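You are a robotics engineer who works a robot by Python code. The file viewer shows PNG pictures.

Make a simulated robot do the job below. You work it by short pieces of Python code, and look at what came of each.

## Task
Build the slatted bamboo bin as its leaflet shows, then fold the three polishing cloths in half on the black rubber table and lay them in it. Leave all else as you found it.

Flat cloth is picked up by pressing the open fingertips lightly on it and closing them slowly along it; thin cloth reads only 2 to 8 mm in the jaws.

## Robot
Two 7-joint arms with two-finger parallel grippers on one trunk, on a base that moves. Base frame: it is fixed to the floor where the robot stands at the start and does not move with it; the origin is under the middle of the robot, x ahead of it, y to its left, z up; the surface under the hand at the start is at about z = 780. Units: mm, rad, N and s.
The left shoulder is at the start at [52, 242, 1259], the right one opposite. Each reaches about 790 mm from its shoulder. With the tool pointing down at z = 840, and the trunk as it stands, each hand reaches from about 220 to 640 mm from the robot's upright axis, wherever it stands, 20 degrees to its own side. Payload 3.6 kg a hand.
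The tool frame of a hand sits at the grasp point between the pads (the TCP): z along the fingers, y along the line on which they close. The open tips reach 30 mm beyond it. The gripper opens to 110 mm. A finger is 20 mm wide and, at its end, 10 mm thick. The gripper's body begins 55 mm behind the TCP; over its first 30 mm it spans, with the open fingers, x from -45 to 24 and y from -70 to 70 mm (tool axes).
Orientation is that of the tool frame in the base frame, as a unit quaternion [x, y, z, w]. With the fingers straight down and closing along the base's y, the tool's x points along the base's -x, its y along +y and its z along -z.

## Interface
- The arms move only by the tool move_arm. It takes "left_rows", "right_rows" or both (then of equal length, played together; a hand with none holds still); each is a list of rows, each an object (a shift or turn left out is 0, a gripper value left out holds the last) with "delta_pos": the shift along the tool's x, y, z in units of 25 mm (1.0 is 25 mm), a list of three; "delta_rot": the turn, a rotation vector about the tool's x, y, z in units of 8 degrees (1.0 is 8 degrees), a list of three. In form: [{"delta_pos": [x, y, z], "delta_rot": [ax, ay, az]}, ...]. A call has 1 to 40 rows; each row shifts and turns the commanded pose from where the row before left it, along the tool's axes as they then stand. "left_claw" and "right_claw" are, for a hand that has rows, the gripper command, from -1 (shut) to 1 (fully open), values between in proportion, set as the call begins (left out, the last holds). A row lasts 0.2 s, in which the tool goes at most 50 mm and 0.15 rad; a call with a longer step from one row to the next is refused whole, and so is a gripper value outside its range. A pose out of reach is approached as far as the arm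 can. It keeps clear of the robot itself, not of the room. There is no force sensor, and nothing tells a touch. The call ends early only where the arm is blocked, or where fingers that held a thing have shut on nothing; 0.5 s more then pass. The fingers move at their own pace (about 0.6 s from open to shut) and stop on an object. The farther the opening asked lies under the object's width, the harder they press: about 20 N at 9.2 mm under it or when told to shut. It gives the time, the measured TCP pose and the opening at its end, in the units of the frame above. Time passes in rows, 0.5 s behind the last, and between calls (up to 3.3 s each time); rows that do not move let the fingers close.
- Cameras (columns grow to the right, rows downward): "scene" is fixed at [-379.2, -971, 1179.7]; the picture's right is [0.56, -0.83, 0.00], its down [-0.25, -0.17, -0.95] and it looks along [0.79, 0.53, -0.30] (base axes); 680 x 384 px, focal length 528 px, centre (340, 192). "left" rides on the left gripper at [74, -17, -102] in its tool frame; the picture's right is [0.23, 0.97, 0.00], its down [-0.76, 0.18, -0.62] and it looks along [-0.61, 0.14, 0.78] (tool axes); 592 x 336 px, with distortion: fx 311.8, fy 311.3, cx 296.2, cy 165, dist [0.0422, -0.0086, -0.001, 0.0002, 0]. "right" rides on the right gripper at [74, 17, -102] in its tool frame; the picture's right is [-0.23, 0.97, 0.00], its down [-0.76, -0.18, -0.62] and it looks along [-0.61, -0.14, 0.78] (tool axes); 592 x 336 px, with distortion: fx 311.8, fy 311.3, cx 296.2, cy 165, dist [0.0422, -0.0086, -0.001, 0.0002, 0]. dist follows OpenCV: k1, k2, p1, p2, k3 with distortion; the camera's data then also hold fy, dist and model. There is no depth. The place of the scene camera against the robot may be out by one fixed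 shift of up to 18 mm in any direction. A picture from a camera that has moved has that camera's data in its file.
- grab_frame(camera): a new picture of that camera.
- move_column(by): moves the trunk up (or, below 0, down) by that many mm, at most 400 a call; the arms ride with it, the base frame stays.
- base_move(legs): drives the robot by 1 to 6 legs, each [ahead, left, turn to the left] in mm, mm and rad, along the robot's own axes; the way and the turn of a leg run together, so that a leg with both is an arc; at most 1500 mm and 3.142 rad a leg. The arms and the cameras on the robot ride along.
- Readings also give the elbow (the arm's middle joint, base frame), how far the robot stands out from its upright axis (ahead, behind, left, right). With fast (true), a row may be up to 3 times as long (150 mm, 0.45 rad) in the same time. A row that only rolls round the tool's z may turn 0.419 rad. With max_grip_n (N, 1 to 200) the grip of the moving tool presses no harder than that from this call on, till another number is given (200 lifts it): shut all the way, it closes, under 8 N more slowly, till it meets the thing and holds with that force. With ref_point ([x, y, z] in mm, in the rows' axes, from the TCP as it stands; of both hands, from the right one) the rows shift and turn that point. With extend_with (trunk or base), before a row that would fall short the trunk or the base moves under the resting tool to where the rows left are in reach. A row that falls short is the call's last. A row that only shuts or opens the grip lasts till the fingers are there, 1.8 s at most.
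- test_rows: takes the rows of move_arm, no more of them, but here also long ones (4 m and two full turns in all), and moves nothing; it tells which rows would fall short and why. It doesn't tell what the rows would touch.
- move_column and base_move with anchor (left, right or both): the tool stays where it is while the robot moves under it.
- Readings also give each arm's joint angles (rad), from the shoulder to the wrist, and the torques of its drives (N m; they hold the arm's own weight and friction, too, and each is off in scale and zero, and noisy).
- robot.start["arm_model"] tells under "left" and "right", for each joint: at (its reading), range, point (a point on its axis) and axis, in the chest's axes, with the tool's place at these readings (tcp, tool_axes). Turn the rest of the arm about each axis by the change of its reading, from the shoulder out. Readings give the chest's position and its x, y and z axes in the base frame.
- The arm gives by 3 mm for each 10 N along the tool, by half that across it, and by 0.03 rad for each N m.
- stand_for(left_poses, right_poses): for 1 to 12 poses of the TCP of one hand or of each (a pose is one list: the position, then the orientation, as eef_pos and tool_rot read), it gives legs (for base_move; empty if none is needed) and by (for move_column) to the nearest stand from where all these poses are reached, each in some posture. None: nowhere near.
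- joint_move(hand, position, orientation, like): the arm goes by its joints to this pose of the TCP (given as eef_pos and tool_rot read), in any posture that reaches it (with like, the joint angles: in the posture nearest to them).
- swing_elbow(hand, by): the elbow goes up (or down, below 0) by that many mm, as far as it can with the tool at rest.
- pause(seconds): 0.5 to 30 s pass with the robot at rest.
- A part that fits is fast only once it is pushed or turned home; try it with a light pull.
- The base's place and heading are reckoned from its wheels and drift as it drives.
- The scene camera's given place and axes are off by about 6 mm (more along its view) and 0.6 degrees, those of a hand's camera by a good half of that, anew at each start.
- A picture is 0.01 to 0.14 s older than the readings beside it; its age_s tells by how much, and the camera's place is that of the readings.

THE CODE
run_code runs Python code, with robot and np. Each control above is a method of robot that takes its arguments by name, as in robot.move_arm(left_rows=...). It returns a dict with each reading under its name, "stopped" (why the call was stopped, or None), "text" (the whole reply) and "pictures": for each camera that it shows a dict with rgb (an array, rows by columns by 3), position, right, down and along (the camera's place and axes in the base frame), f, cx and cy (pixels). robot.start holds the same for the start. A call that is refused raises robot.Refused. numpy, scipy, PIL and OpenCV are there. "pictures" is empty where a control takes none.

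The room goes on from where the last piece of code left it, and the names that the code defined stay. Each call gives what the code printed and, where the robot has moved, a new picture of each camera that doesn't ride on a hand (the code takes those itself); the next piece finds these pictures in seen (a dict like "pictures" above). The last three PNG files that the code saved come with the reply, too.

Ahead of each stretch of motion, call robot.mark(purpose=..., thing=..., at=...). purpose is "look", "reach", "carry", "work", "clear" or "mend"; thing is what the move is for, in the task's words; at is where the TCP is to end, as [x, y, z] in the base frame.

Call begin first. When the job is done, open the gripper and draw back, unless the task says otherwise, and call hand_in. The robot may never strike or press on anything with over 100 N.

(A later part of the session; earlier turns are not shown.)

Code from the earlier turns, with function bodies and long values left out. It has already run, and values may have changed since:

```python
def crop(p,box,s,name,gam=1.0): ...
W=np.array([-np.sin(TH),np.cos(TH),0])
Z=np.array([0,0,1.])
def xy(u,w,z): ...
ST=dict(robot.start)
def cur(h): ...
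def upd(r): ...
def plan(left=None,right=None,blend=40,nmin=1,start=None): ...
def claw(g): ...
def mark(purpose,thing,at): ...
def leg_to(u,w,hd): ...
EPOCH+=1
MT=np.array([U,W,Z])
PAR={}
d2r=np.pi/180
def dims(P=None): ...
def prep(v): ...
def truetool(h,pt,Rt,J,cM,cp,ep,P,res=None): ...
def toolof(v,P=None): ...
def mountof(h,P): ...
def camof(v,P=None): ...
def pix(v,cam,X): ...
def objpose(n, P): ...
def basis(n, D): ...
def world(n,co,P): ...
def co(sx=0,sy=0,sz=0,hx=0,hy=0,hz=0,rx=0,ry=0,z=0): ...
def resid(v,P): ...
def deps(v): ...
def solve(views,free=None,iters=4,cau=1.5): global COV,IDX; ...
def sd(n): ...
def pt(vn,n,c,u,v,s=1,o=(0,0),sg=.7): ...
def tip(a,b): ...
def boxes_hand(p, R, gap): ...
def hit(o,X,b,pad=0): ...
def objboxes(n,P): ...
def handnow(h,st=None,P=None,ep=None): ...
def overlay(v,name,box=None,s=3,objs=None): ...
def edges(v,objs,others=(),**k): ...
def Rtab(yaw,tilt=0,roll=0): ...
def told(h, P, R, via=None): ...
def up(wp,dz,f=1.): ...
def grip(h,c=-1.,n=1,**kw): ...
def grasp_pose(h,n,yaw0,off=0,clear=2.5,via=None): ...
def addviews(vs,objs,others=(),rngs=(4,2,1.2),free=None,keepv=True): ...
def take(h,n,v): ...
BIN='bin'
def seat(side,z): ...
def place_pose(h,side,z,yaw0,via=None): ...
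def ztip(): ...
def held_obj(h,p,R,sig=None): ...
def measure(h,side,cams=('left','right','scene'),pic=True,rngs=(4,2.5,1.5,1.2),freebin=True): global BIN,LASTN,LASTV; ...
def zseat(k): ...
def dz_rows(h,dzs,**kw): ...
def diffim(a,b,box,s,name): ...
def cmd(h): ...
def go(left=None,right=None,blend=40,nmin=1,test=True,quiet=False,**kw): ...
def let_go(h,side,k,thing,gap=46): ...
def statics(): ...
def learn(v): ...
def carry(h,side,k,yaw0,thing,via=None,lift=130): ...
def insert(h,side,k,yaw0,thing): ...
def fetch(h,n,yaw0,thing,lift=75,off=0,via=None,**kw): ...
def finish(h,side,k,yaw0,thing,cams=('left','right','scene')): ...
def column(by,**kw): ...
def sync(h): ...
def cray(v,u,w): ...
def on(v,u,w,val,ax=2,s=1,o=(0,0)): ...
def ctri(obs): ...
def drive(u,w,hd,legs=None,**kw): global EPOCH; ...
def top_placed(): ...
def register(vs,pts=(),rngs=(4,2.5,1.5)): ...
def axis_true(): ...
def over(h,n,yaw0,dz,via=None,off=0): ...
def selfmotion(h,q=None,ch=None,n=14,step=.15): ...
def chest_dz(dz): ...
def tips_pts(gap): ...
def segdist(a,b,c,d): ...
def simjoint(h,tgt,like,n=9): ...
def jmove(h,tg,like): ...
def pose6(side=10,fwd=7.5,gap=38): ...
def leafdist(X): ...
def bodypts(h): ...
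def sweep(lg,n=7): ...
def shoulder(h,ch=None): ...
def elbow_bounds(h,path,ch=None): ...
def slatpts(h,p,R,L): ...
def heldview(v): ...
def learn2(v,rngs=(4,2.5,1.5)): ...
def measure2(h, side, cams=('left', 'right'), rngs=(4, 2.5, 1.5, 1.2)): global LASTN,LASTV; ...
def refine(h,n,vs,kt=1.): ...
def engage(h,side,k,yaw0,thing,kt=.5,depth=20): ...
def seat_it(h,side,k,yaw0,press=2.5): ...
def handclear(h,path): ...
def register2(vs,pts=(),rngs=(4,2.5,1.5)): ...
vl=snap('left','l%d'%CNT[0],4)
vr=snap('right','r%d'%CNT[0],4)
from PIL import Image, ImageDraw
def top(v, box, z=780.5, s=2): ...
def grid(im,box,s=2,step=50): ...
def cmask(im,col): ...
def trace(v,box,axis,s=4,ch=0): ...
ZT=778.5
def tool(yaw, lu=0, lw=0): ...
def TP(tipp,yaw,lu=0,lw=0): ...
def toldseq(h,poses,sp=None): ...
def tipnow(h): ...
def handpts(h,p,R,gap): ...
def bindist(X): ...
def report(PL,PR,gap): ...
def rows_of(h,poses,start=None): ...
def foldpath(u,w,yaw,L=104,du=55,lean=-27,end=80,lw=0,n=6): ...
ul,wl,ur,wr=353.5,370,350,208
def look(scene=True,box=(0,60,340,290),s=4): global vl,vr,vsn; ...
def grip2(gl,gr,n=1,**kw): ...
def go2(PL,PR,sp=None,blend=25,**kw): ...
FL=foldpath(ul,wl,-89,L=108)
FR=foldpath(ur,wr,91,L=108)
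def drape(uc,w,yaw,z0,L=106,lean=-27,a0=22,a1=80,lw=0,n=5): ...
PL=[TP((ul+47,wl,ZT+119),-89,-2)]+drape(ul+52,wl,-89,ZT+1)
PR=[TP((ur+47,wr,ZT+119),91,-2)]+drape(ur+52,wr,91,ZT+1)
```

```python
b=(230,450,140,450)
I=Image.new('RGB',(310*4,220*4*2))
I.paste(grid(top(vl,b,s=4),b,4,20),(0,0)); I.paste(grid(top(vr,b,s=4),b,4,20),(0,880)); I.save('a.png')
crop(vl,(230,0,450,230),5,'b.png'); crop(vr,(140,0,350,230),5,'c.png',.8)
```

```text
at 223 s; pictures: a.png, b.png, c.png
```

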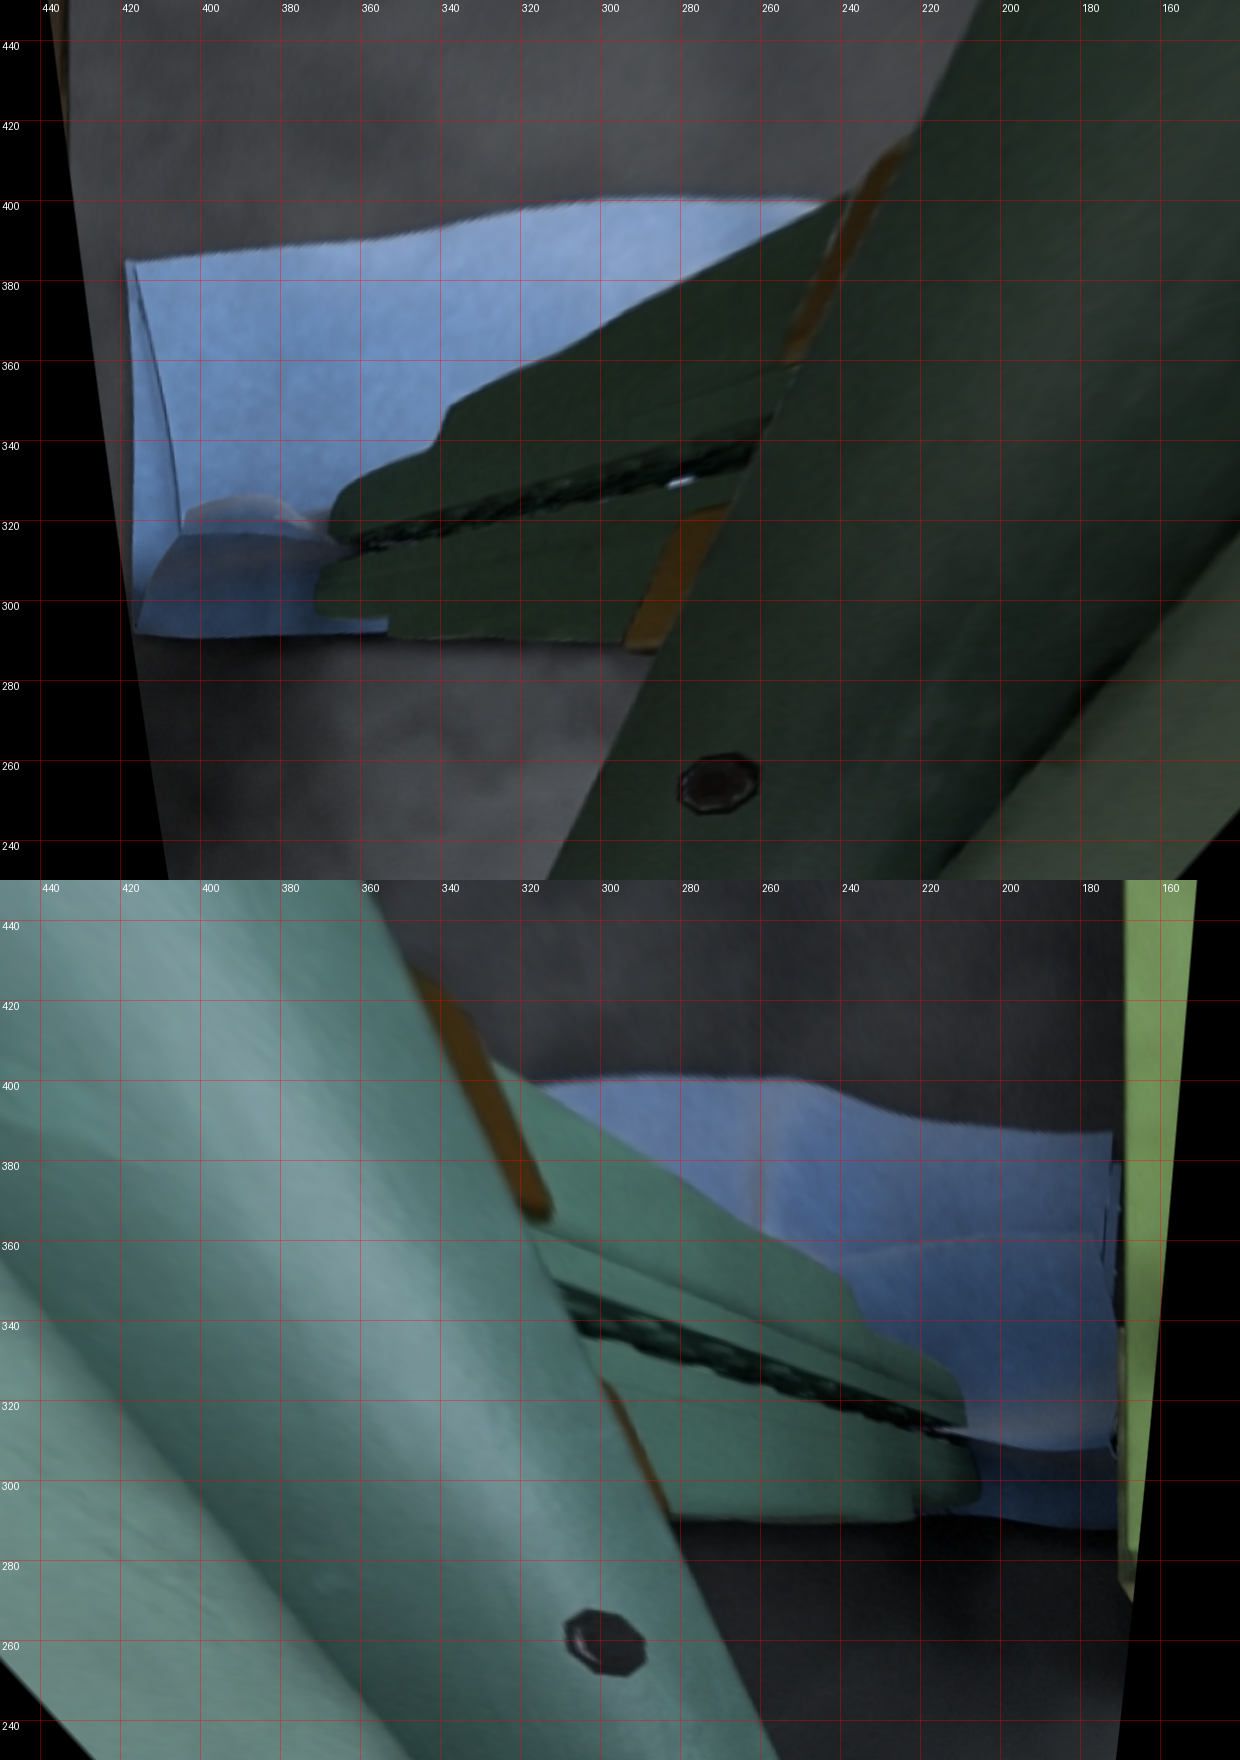

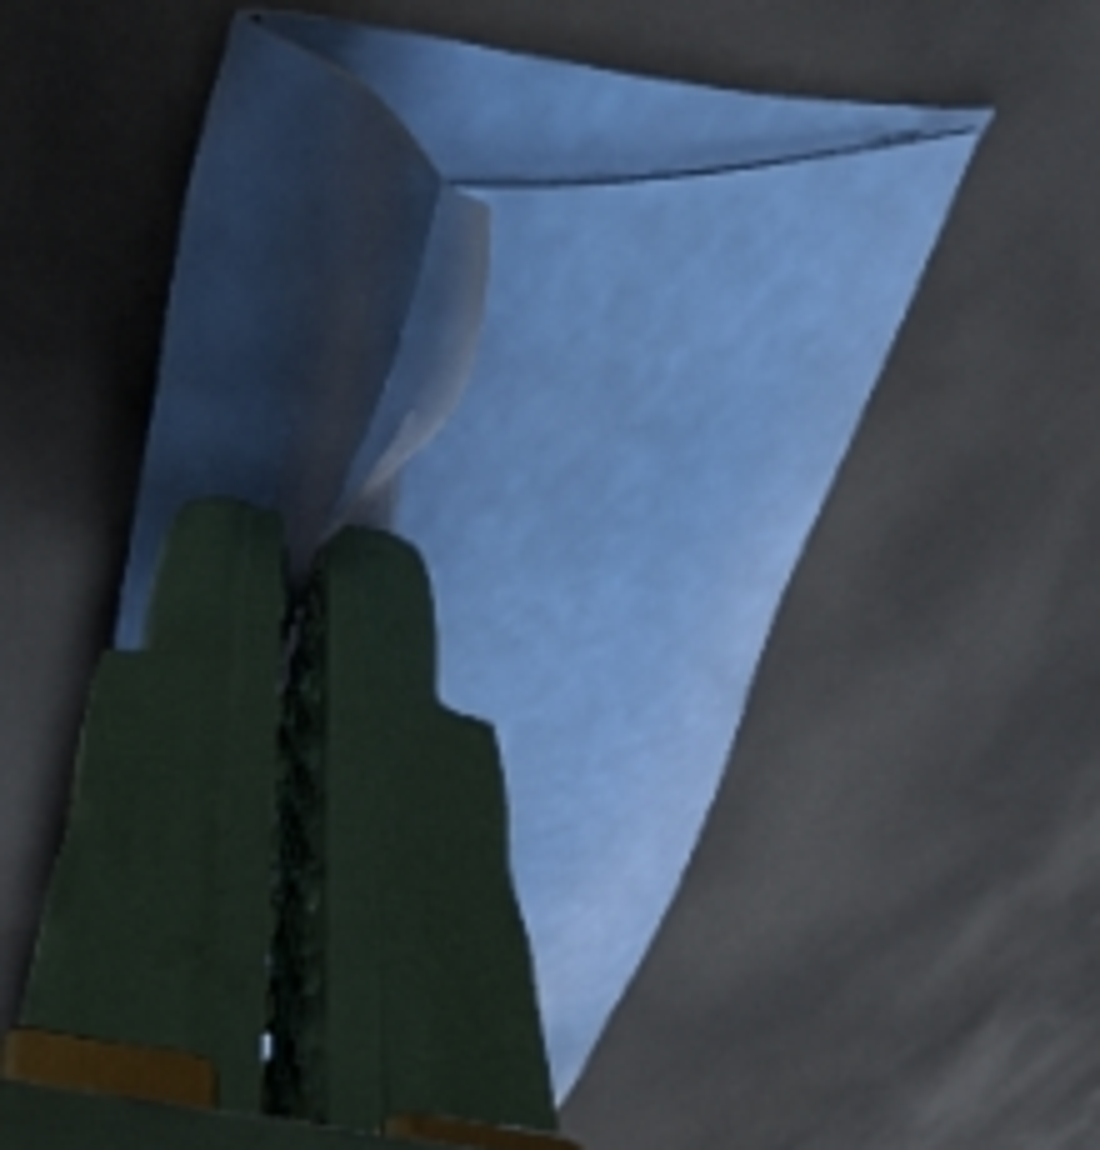

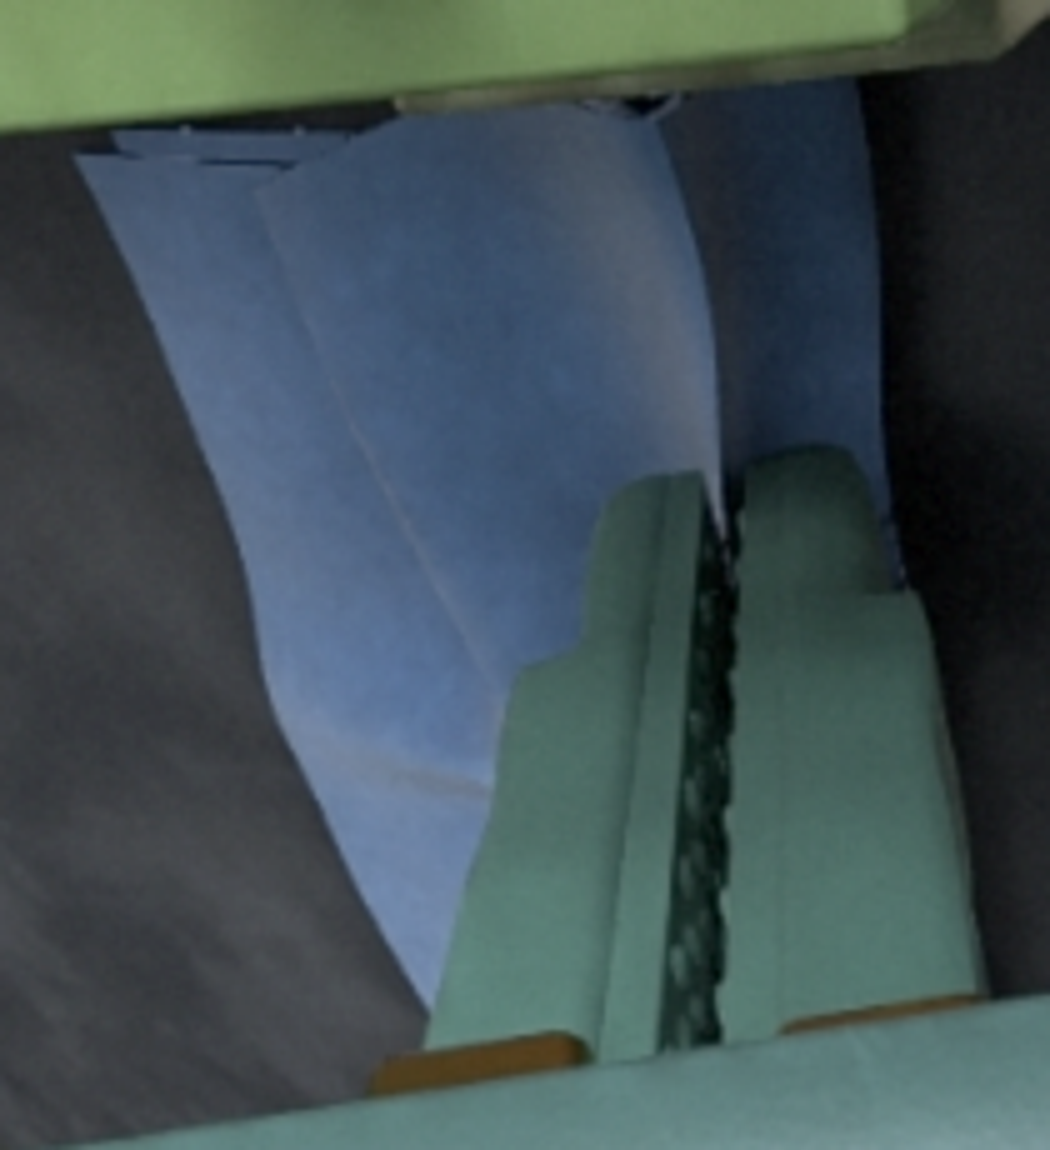

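```python
PL=[TP((281,wl,ZT+15),-89,-30)]; PR=[TP((278,wr,ZT+15),91,-30)]
report(PL,PR,24)
mark('work','blue polishing cloth',MT.T@PR[-1][0])
go2(PL,PR,[.4],nmin=2)
mark('clear','blue polishing cloth',cur('right')[0]+Z*90)
grip2(claw(26),claw(26))
look()
```

```text
[281. 370. 794.] [278. 208. 794.] bin 173 36 leaf 443 hands 68 low 781 wmin 107
rows 2 t 224.8
left uw [257.26 368.07 821.  ] yaw -88.69 tilt 0.31 roll -30.01 gap 2.1 elbow [ -62.67  535.77 1056.  ] q [0.471, 0.976, -1.066, 2.1, 0.7, -1.21, -0.351]
right uw [251.9  206.02 821.2 ] yaw 91.34 tilt -0.81 roll 30.04 gap 2.1 elbow [ 306.66    1.14 1125.1 ] q [1.354, -0.271, -2.152, 1.56, 1.403, -1.787, 1.379]
   err [-0.48  0.2  -0.4 ] [-0.06, 0.26, 0.11] tq [7.63, 5.04, 4.94, 3.07, -0.56, -0.08, -0.2]
   err [0.34 0.3  0.36] [-0.31, 0.11, -0.1] tq [16.0, -2.41, 4.05, 0.46, -0.02, -0.4, -0.07]
gaps 26.2 26.2 None t 225.9
left tip [280.8 369.1 793.3] gap 26.2
right tip [278.  207.5 793.4] gap 26.2
at 226 s; pictures: scene, a.png, b.png, c.png
```

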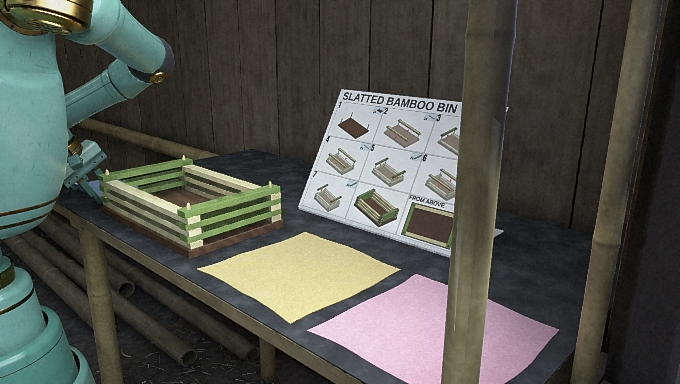

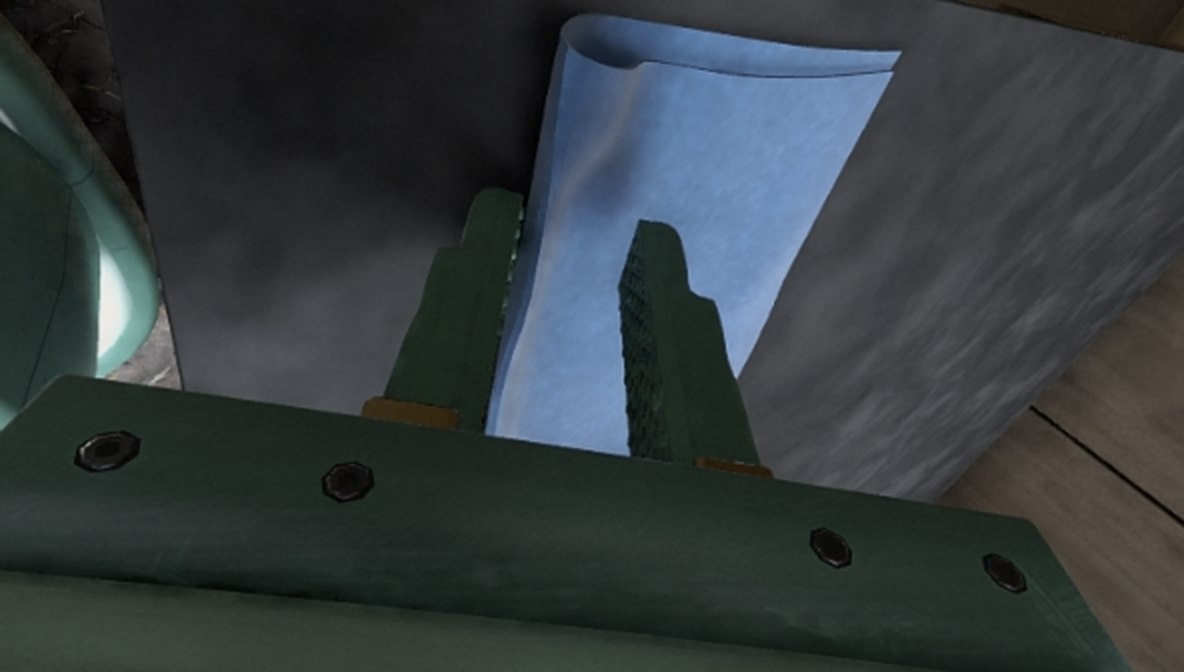

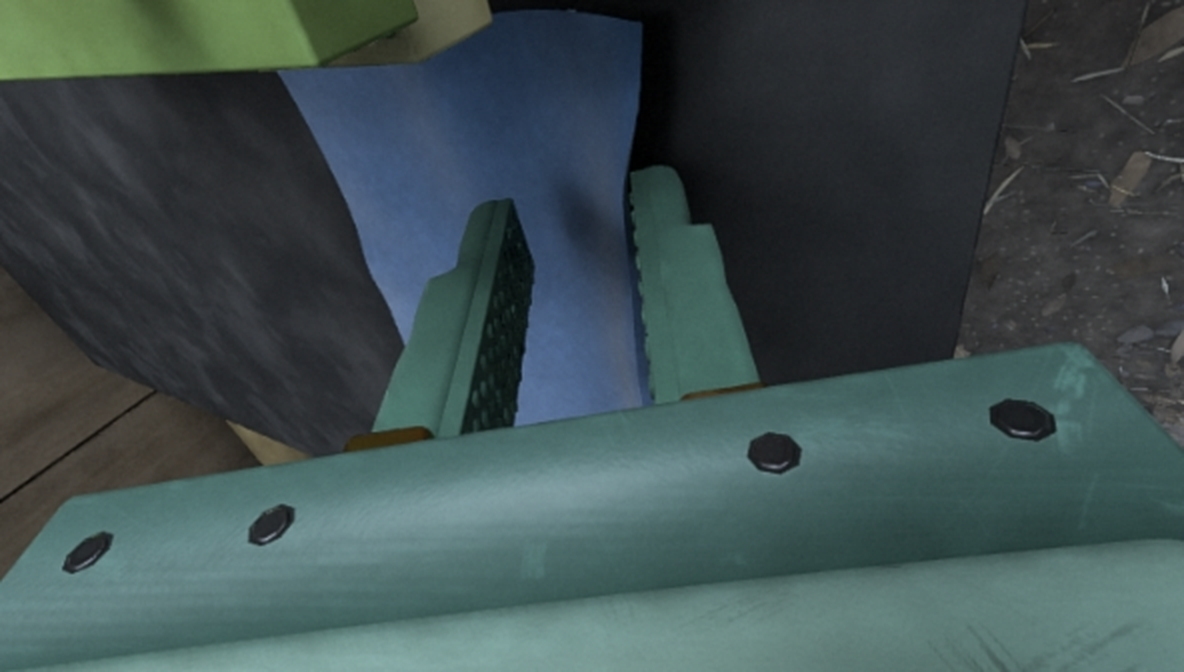

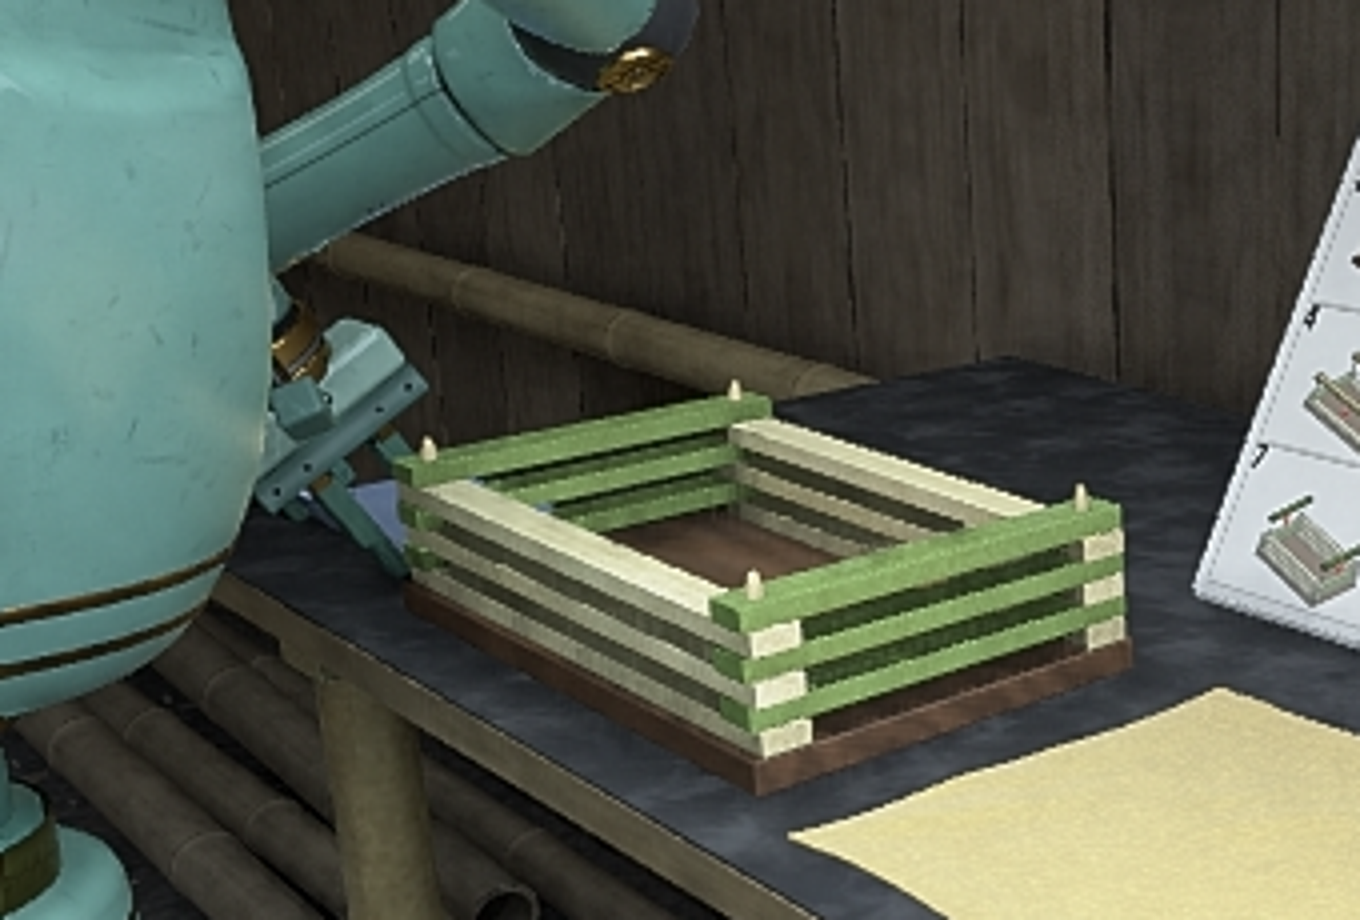

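```python
PL=[TP((272,wl,ZT+48),-89,-25),TP((325,wl,ZT+132),-86,0)]; PR=[TP((269,wr,ZT+48),91,-25),TP((325,wr-4,ZT+132),94,0)]
report(PL,PR,26)
mark('clear','blue polishing cloth',MT.T@PR[-1][0])
go2(PL,PR,[.7,1],blend=25)
look(False)
b=(230,450,140,450)
I=Image.new('RGB',(310*4,220*4*2))
I.paste(grid(top(vl,b,z=783,s=4),b,4,20),(0,0)); I.paste(grid(top(vr,b,z=783,s=4),b,4,20),(0,880)); I.save('c.png')
e=PAR['ep%d'%EPOCH]; lg=leg_to(-70-e[0],-215-e[1],0-np.degrees(e[2])); print(lg); sweep(lg,7)
```

```text
[272. 370. 826.] [269. 208. 826.] bin 179 46 leaf 450 hands 68 low 815 wmin 107
[325. 370. 910.] [325. 204. 910.] bin 215 61 leaf 421 hands 72 low 910 wmin 102
rows 6 t 227.6
left uw [316.11 366.86 942.3 ] yaw -85.74 tilt -0.08 roll -0.08 gap 26.2 elbow [  75.01  525.76 1109.  ] q [1.089, 0.75, -1.134, 1.857, 1.878, -2.089, -0.105]
right uw [313.7  201.65 941.5 ] yaw 94.74 tilt -0.34 roll -0.31 gap 26.2 elbow [ 366.32  -79.46 1172.  ] q [1.485, 0.054, -1.684, 1.58, 1.922, -1.749, 0.74]
   err [-0.08 -0.69 -0.16] [-0.07, 0.23, -0.01] tq [13.88, 0.17, 6.55, 1.58, -0.1, -0.01, -0.19]
   err [ 0.25 -0.24  0.38] [-0.18, 0.36, 0.2] tq [21.7, -1.7, 5.19, 0.52, 0.12, -0.04, -0.02]
left tip [324.8 369.3 910.4] gap 26.2
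right tip [325.1 203.6 910.8] gap 26.2
[-68.63887538953603, -243.66676722966068, -0.30558683584146745]
axis [-49.  31.] l.tip [316. 366. 913.] d591 l.elbow [  76.  526. 1109.] d899 r.tip [313. 202. 912.] d456 r.elbow [ 366.  -79. 1172.] d375
axis [-49. -12.] l.tip [333. 305. 913.] d531 l.elbow [ 101.  477. 1109.] d847 r.tip [321. 141. 912.] d405 r.elbow [ 361. -142. 1172.] d374
axis [-51. -54.] l.tip [347. 243. 913.] d472 l.elbow [ 124.  426. 1109.] d796 r.tip [327.  80. 912.] d360 r.elbow [ 352. -205. 1172.] d383
axis [-55. -96.] l.tip [358. 180. 913.] d415 l.elbow [ 144.  375. 1109.] d747 r.tip [329.  18. 912.] d321 r.elbow [ 339. -268. 1172.] d395
axis [ -61. -137.] l.tip [365. 117. 913.] d362 l.elbow [ 162.  322. 1109.] d700 r.tip [328. -43. 912.] d294 r.elbow [ 324. -329. 1172.] d409
axis [ -69. -179.] l.tip [369.  54. 913.] d315 l.elbow [ 177.  269. 1109.] d655 r.tip [ 324. -104.  912.] d280 r.elbow [ 306. -390. 1172.] d427
axis [ -79. -220.] l.tip [370. -10. 913.] d276 l.elbow [ 189.  215. 1109.] d613 r.tip [ 317. -166.  912.] d283 r.elbow [ 284. -450. 1172.] d446
at 228 s; pictures: scene, a.png, b.png, c.png
```

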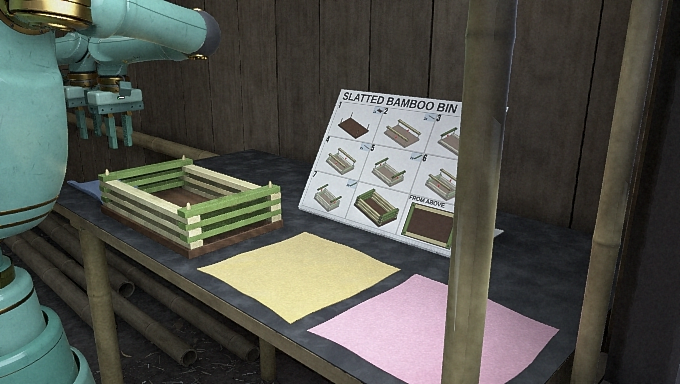

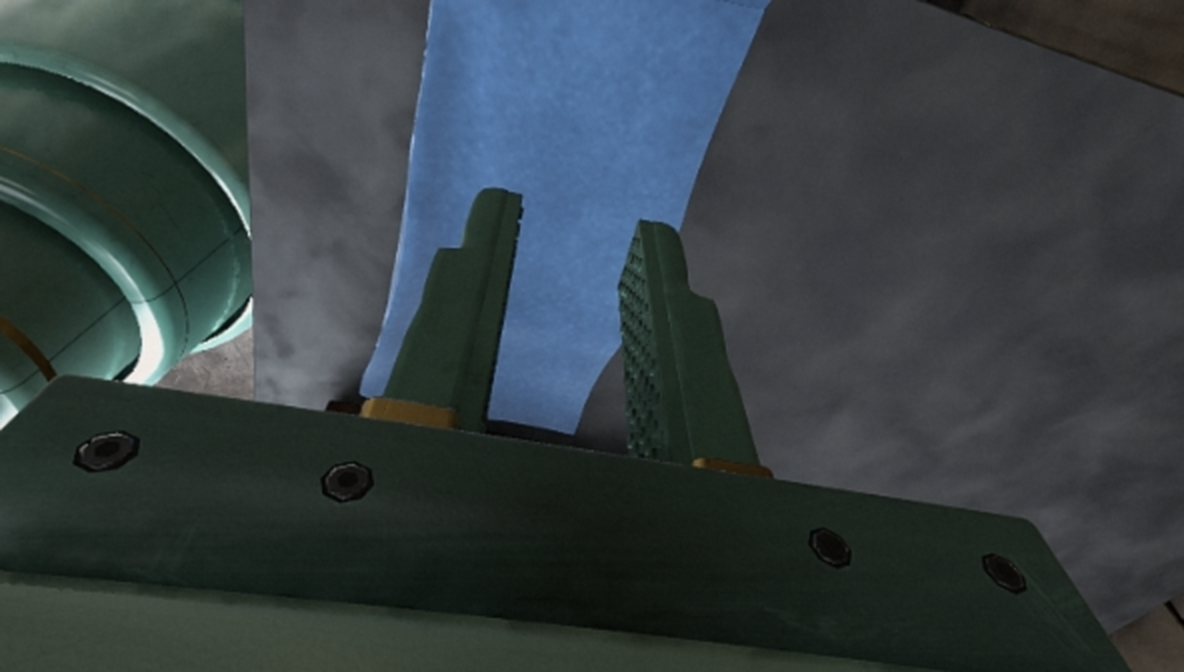

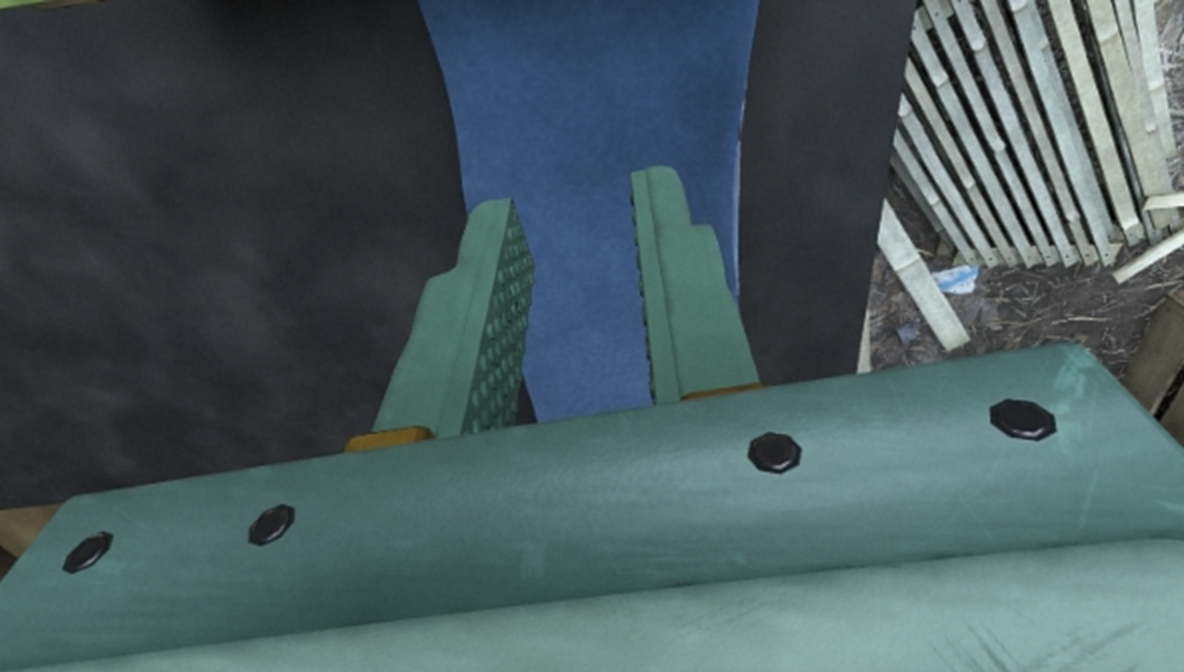

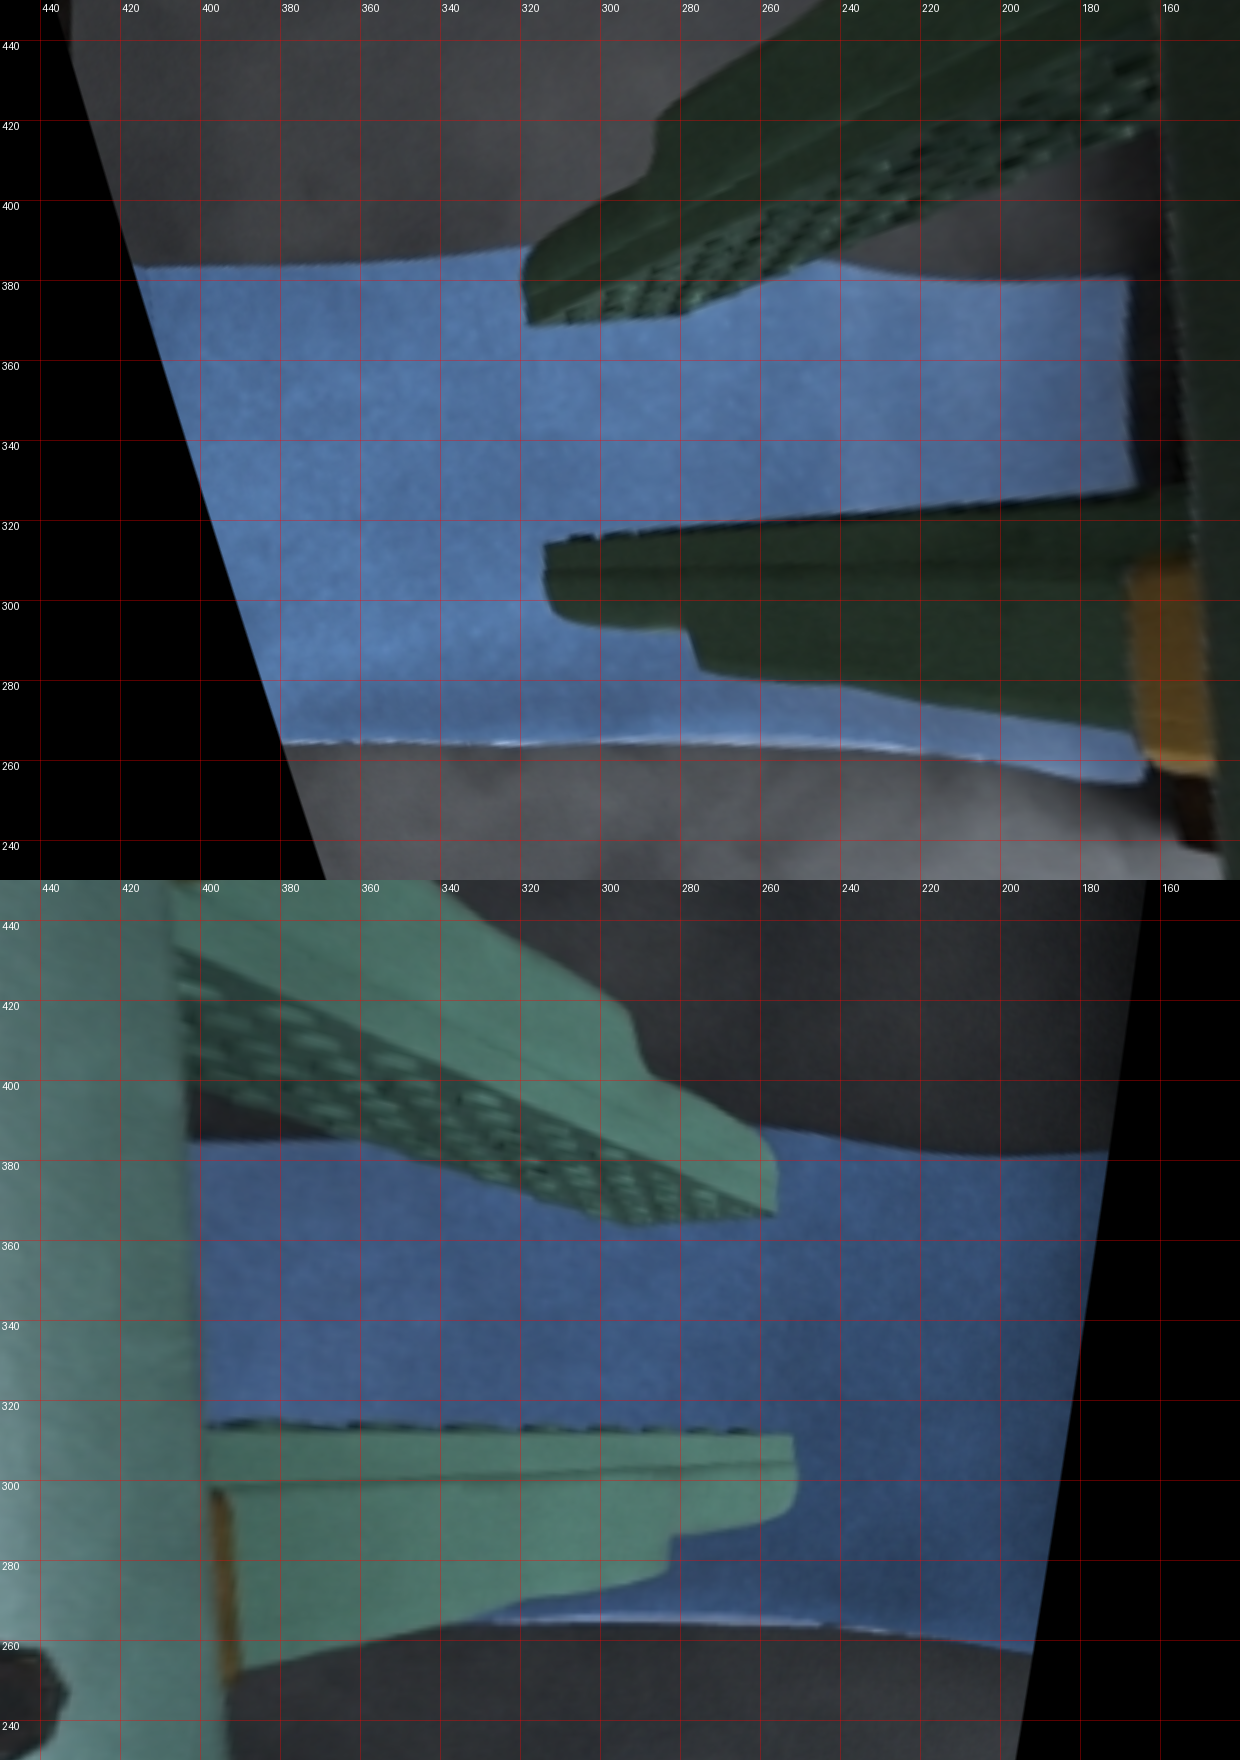

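```python
mark('reach','yellow polishing cloth',xy(350,-475,808))
drive(-70,-215,0)
look(False)
overlay(vl,'a.png',(0,0,592,336),2,[BIN]); overlay(vr,'b.png',(0,0,592,336),2,[BIN])
```

```text
[[ -68.64 -243.67   -0.31]]
None
base uw [ -76.31 -224.39] hd 0.66 chest [ -41.18 -225.48 1237.  ] pitch 6.1 out [510.0, 320.0, 510.0, 300.0] travel [-350.0, 413.0]
left uw [369.9 -10.9 941.8] yaw -102.72 tilt -0.13 roll -0.22 gap 26.2 elbow [ 185.78  210.21 1109.2 ] q [1.087, 0.752, -1.134, 1.857, 1.876, -2.089, -0.105]
right uw [ 319.   -168.87  940.6 ] yaw 77.60 tilt -0.28 roll -0.19 gap 26.2 elbow [ 286.28 -454.07 1171.9 ] q [1.484, 0.056, -1.686, 1.581, 1.918, -1.749, 0.742]
left tip [377.2  -8.1 909.9] gap 26.2
right tip [ 328.8 -167.3  909.9] gap 26.2
at 230 s; pictures: scene, a.png, b.png
```

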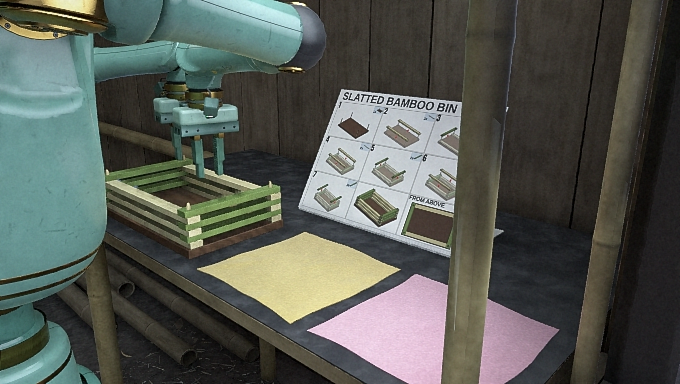

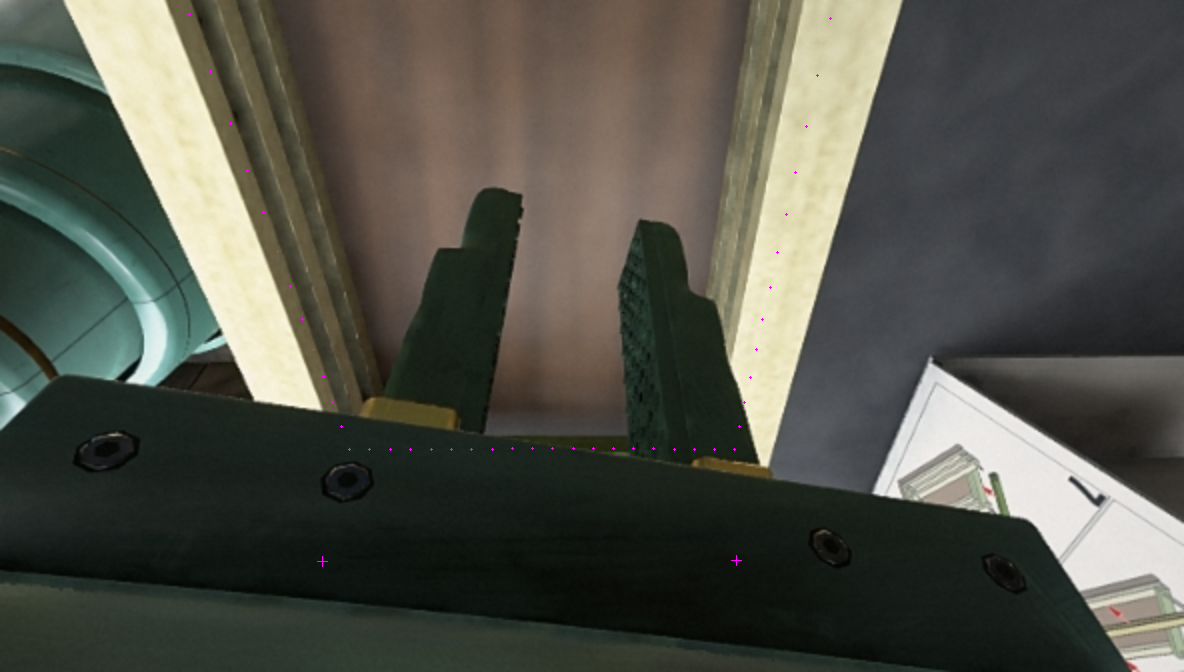

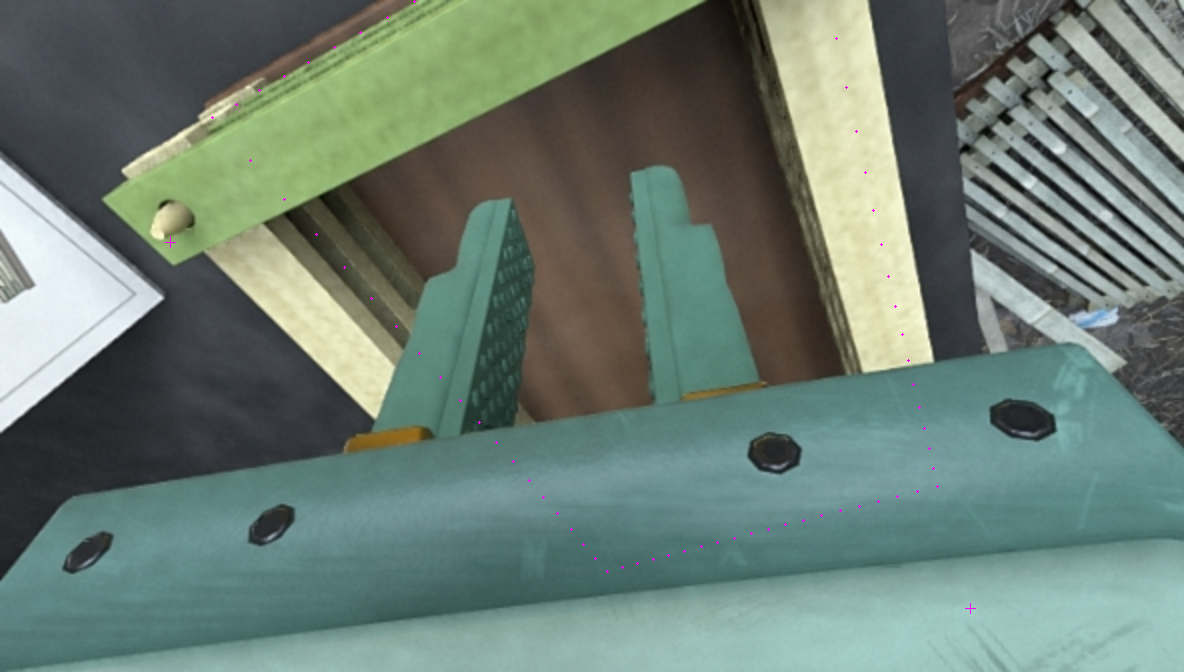

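```python
register2([vl,vr],[(vr,BIN,tip(1,-1),156,235,2)],rngs=(7,4,2.5,1.5))
overlay(vl,'a.png',(0,0,592,336),2,[BIN]); overlay(vr,'b.png',(0,0,592,336),2,[BIN]); print(axis_true())
def foldall(u,w,yaw,lw=0,du=50,top=119,lean=-30):
    # up (edges drawn in and just freed), then over toward the front until taut
    P=[TP((u+a,w,ZT+b),yaw,c,lw) for a,b,c in[(6,27,0),(22,65,0),(du-2,112,0),(du-6,top,-2)]]
    for a,L in zip((22,37,52,67,82),(107,109,113,119,125)):
        P.append(TP((u+du+2-L*np.sin(a*d2r),w,ZT+1+106*np.cos(a*d2r)),yaw,lean*a/82,lw))
    return P
ul,wl,ur,wr=353.5,-312,350,-476
PL=[TP((ul,wl,ZT),-89)]+foldall(ul,wl,-89); PR=[TP((ur,wr,ZT),91)]+foldall(ur,wr,91)
report(PL,PR,26)
TL=toldseq('left',PL);TR=toldseq('right',PR)
print(robot.test_rows(left_rows=rows_of('left',[up(TL[0],130)]+TL),right_rows=rows_of('right',[up(TR[0],130)]+TR))['text'])
print(elbow_bounds('right',[t[:2] for t in TR]),elbow_bounds('left',[t[:2] for t in TL]))
```

```text
epoch [9.66 6.15 0.15] [0.83 1.23 0.11] bin [353.08 -32.24   0.17]
l127 174 med 0.10 [ 0.05  0.    0.12 -0.02  0.   -0.02]
r127 187 med 0.28 [-0.05  0.01 -0.05  0.06  0.07  0.02]
(array([ -66.65, -218.33]), np.float64(0.8080369309551992))
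[ 354. -312.  778.] [ 350. -476.  778.] bin 36 217 leaf 179 hands 70 low 778 wmin -577
[ 360. -312.  806.] [ 356. -476.  806.] bin 63 219 leaf 187 hands 70 low 804 wmin -577
[ 376. -312.  844.] [ 372. -476.  844.] bin 89 226 leaf 182 hands 70 low 842 wmin -577
[ 402. -312.  890.] [ 398. -476.  890.] bin 92 243 leaf 180 hands 70 low 890 wmin -577
[ 398. -312.  898.] [ 394. -476.  898.] bin 94 247 leaf 187 hands 70 low 896 wmin -577
[ 365. -312.  878.] [ 362. -476.  878.] bin 91 237 leaf 206 hands 70 low 873 wmin -577
[ 340. -312.  864.] [ 336. -476.  864.] bin 90 230 leaf 225 hands 70 low 857 wmin -577
[ 316. -312.  845.] [ 313. -476.  845.] bin 76 223 leaf 242 hands 70 low 836 wmin -577
[ 296. -312.  821.] [ 292. -476.  821.] bin 56 217 leaf 257 hands 70 low 810 wmin -577
[ 282. -312.  794.] [ 278. -476.  794.] bin 41 214 leaf 269 hands 70 low 781 wmin -577
every row is in reach
(array([-128., -735.,  922.]), array([ 294., -215., 1381.]), 300, 430) (array([-102., -296.,  938.]), array([ 280.,  -29., 1325.]), 454, 551)
at 230 s; pictures: scene, a.png, b.png
```

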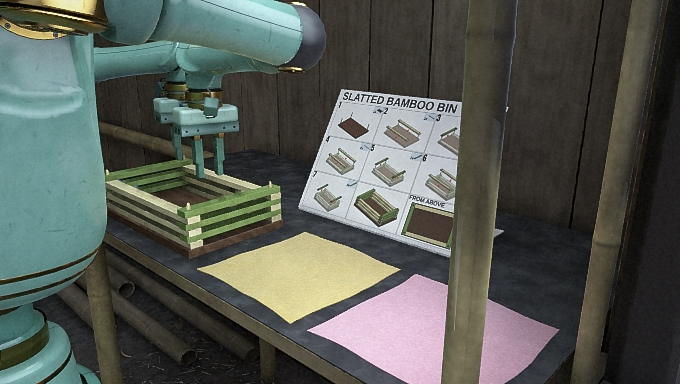

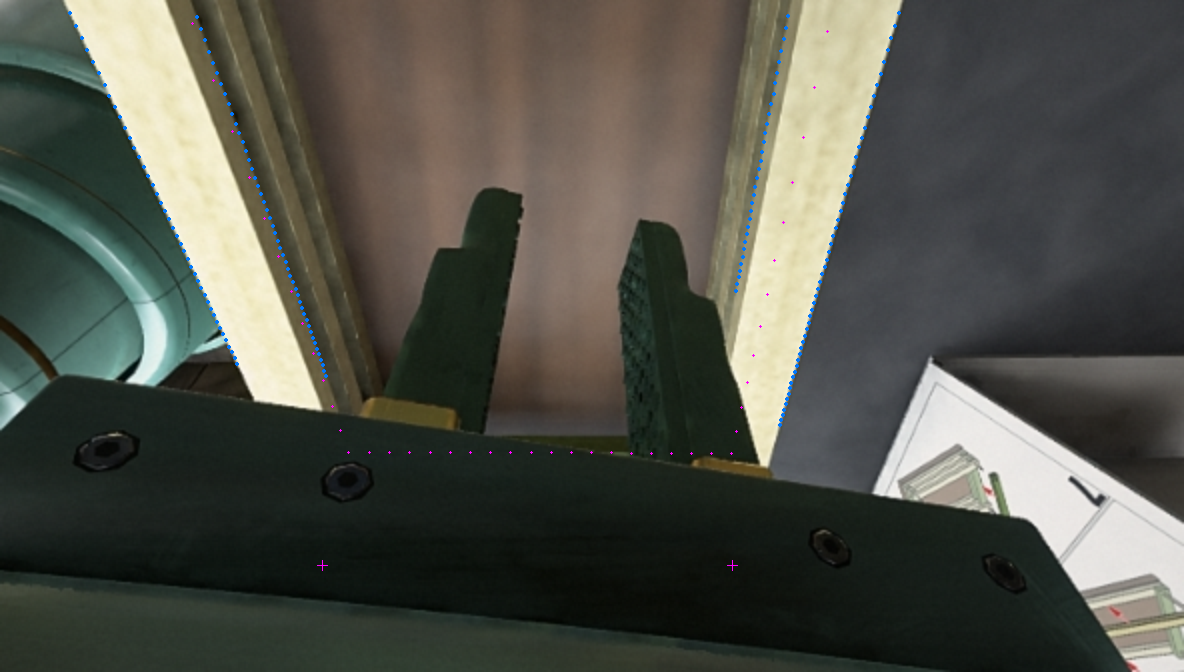

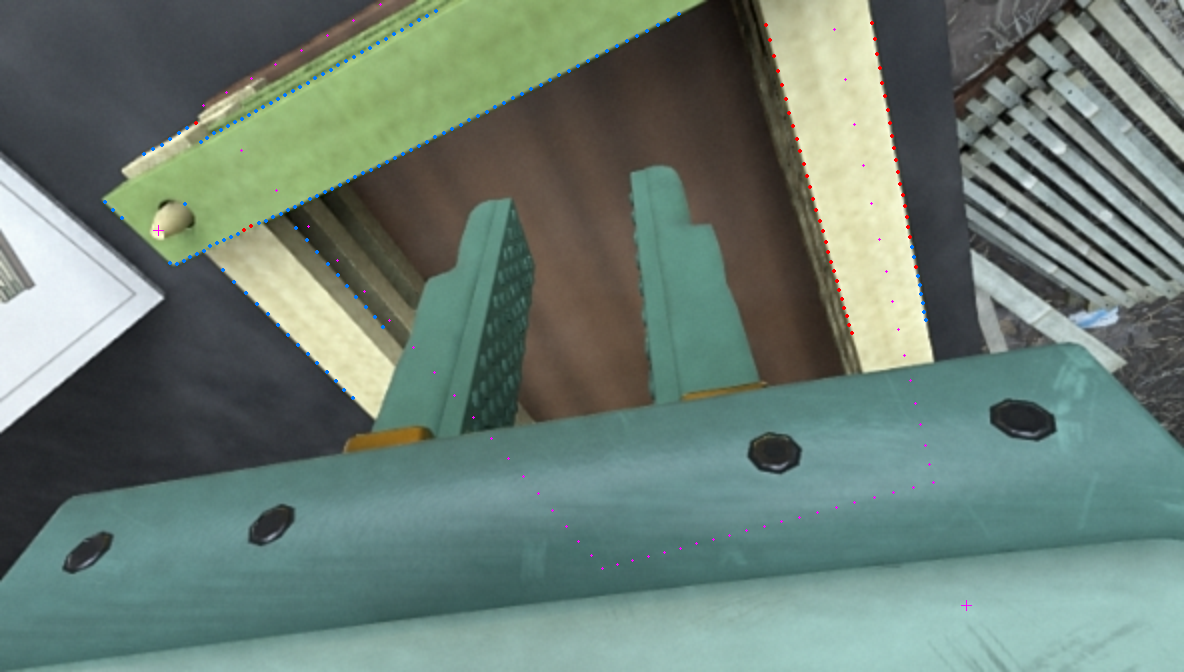

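```python
ul,wl,ur,wr=355,-312,350.5,-478
gl=told('left',*TP((ul,wl,ZT),-89)); gr=told('right',*TP((ur,wr,ZT-.5),91))
WL=[(gl[0]+Z*128+W*25,gl[1],1),up(gl,14,.9),up(gl,0,.2)]; WR=[(gr[0]+Z*128+W*25,gr[1],1),up(gr,14,.9),up(gr,0,.2)]
def preview(WL,WR,gap,blend=40):
    rows,paths=plan(WL,WR,blend,1,{h:cmd(h) for h in('left','right')})
    off={h:handnow(h)[0]-MT@cur(h)[0] for h in('left','right')}
    T={h:[(MT@p+off[h],MT@R.as_matrix()) for p,R in paths[h]] for h in paths}
    from scipy.spatial import cKDTree
    A=[handpts('left',*a,gap) for a in T['left']];B=[handpts('right',*a,gap) for a in T['right']]
    out=dict(bin=min(bindist(X) for X in A+B),leaf=min(leafdist(X) for X in A+B),hands=min(cKDTree(a).query(b)[0].min() for a,b in zip(A,B)),wmin=min(b[:,1].min() for b in B),elb=elbow_bounds('right',paths['right'])[0][1])
    print(len(A),{k:round(float(x)) for k,x in out.items()},robot.test_rows(**rows)['text'] if len(A)<42 else ''); return out
o=preview(WL,WR,50,60)
assert o['bin']>18 and o['hands']>40
mark('reach','yellow polishing cloth',gr[0])
go(left=WL,right=WR,blend=60,left_claw=claw(50),right_claw=claw(50))
look(box=(120,120,460,350))
def edges_at(v,col,ws,z):
    b=(190,520,min(ws)-5,max(ws)+5); m=cmask(top(v,b,z=z,s=2),col); out=[]
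    for w in ws:
        i=np.where(m[:,int((b[3]-w)*2)])[0]; out.append((w,b[1]-i.max()/2,b[1]-i.min()/2) if len(i) else None)
    return out
print(edges_at(vl,'yellow',[wl,wl-30],tipnow('left')[2]),edges_at(vr,'yellow',[wr,wr+30],tipnow('right')[2]))
```

```text
13 {'bin': 35, 'leaf': 177, 'hands': 69, 'wmin': -578, 'elb': -695} every row is in reach
rows 12 t 232.4
left uw [ 346.78 -320.38  813.1 ] yaw -88.99 tilt -0.10 roll -0.24 gap 50.0 elbow [ 220.24  -65.73 1055.9 ] q [1.031, -0.175, -1.433, 1.03, 1.431, -1.745, 0.178]
right uw [ 339.75 -484.01  810.2 ] yaw 91.09 tilt -0.08 roll 0.09 gap 50.0 elbow [ 172.12 -687.42 1120.1 ] q [1.14, 0.874, -1.627, 1.751, 1.522, -1.405, -0.206]
   err [-0.5  -1.73  3.28] [0.04, -0.11, 0.01] tq [10.65, -6.42, 2.98, 1.65, 0.05, 0.19, -0.21]
   err [-0.24 -1.75  1.78] [-0.05, -0.21, -0.16] tq [14.61, 1.41, 3.83, 1.43, 0.27, 0.48, -0.08]
left tip [ 354.6 -313.6  781.7] gap 50.0
right tip [ 350.4 -479.8  779.8] gap 50.0
[(-312, np.float64(235.0), np.float64(478.0)), (-342, np.float64(235.5), np.float64(479.5))] [(-478, np.float64(228.0), np.float64(475.0)), (-448, np.float64(231.0), np.float64(478.5))]
at 232 s; pictures: scene, a.png, b.png, c.png
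```

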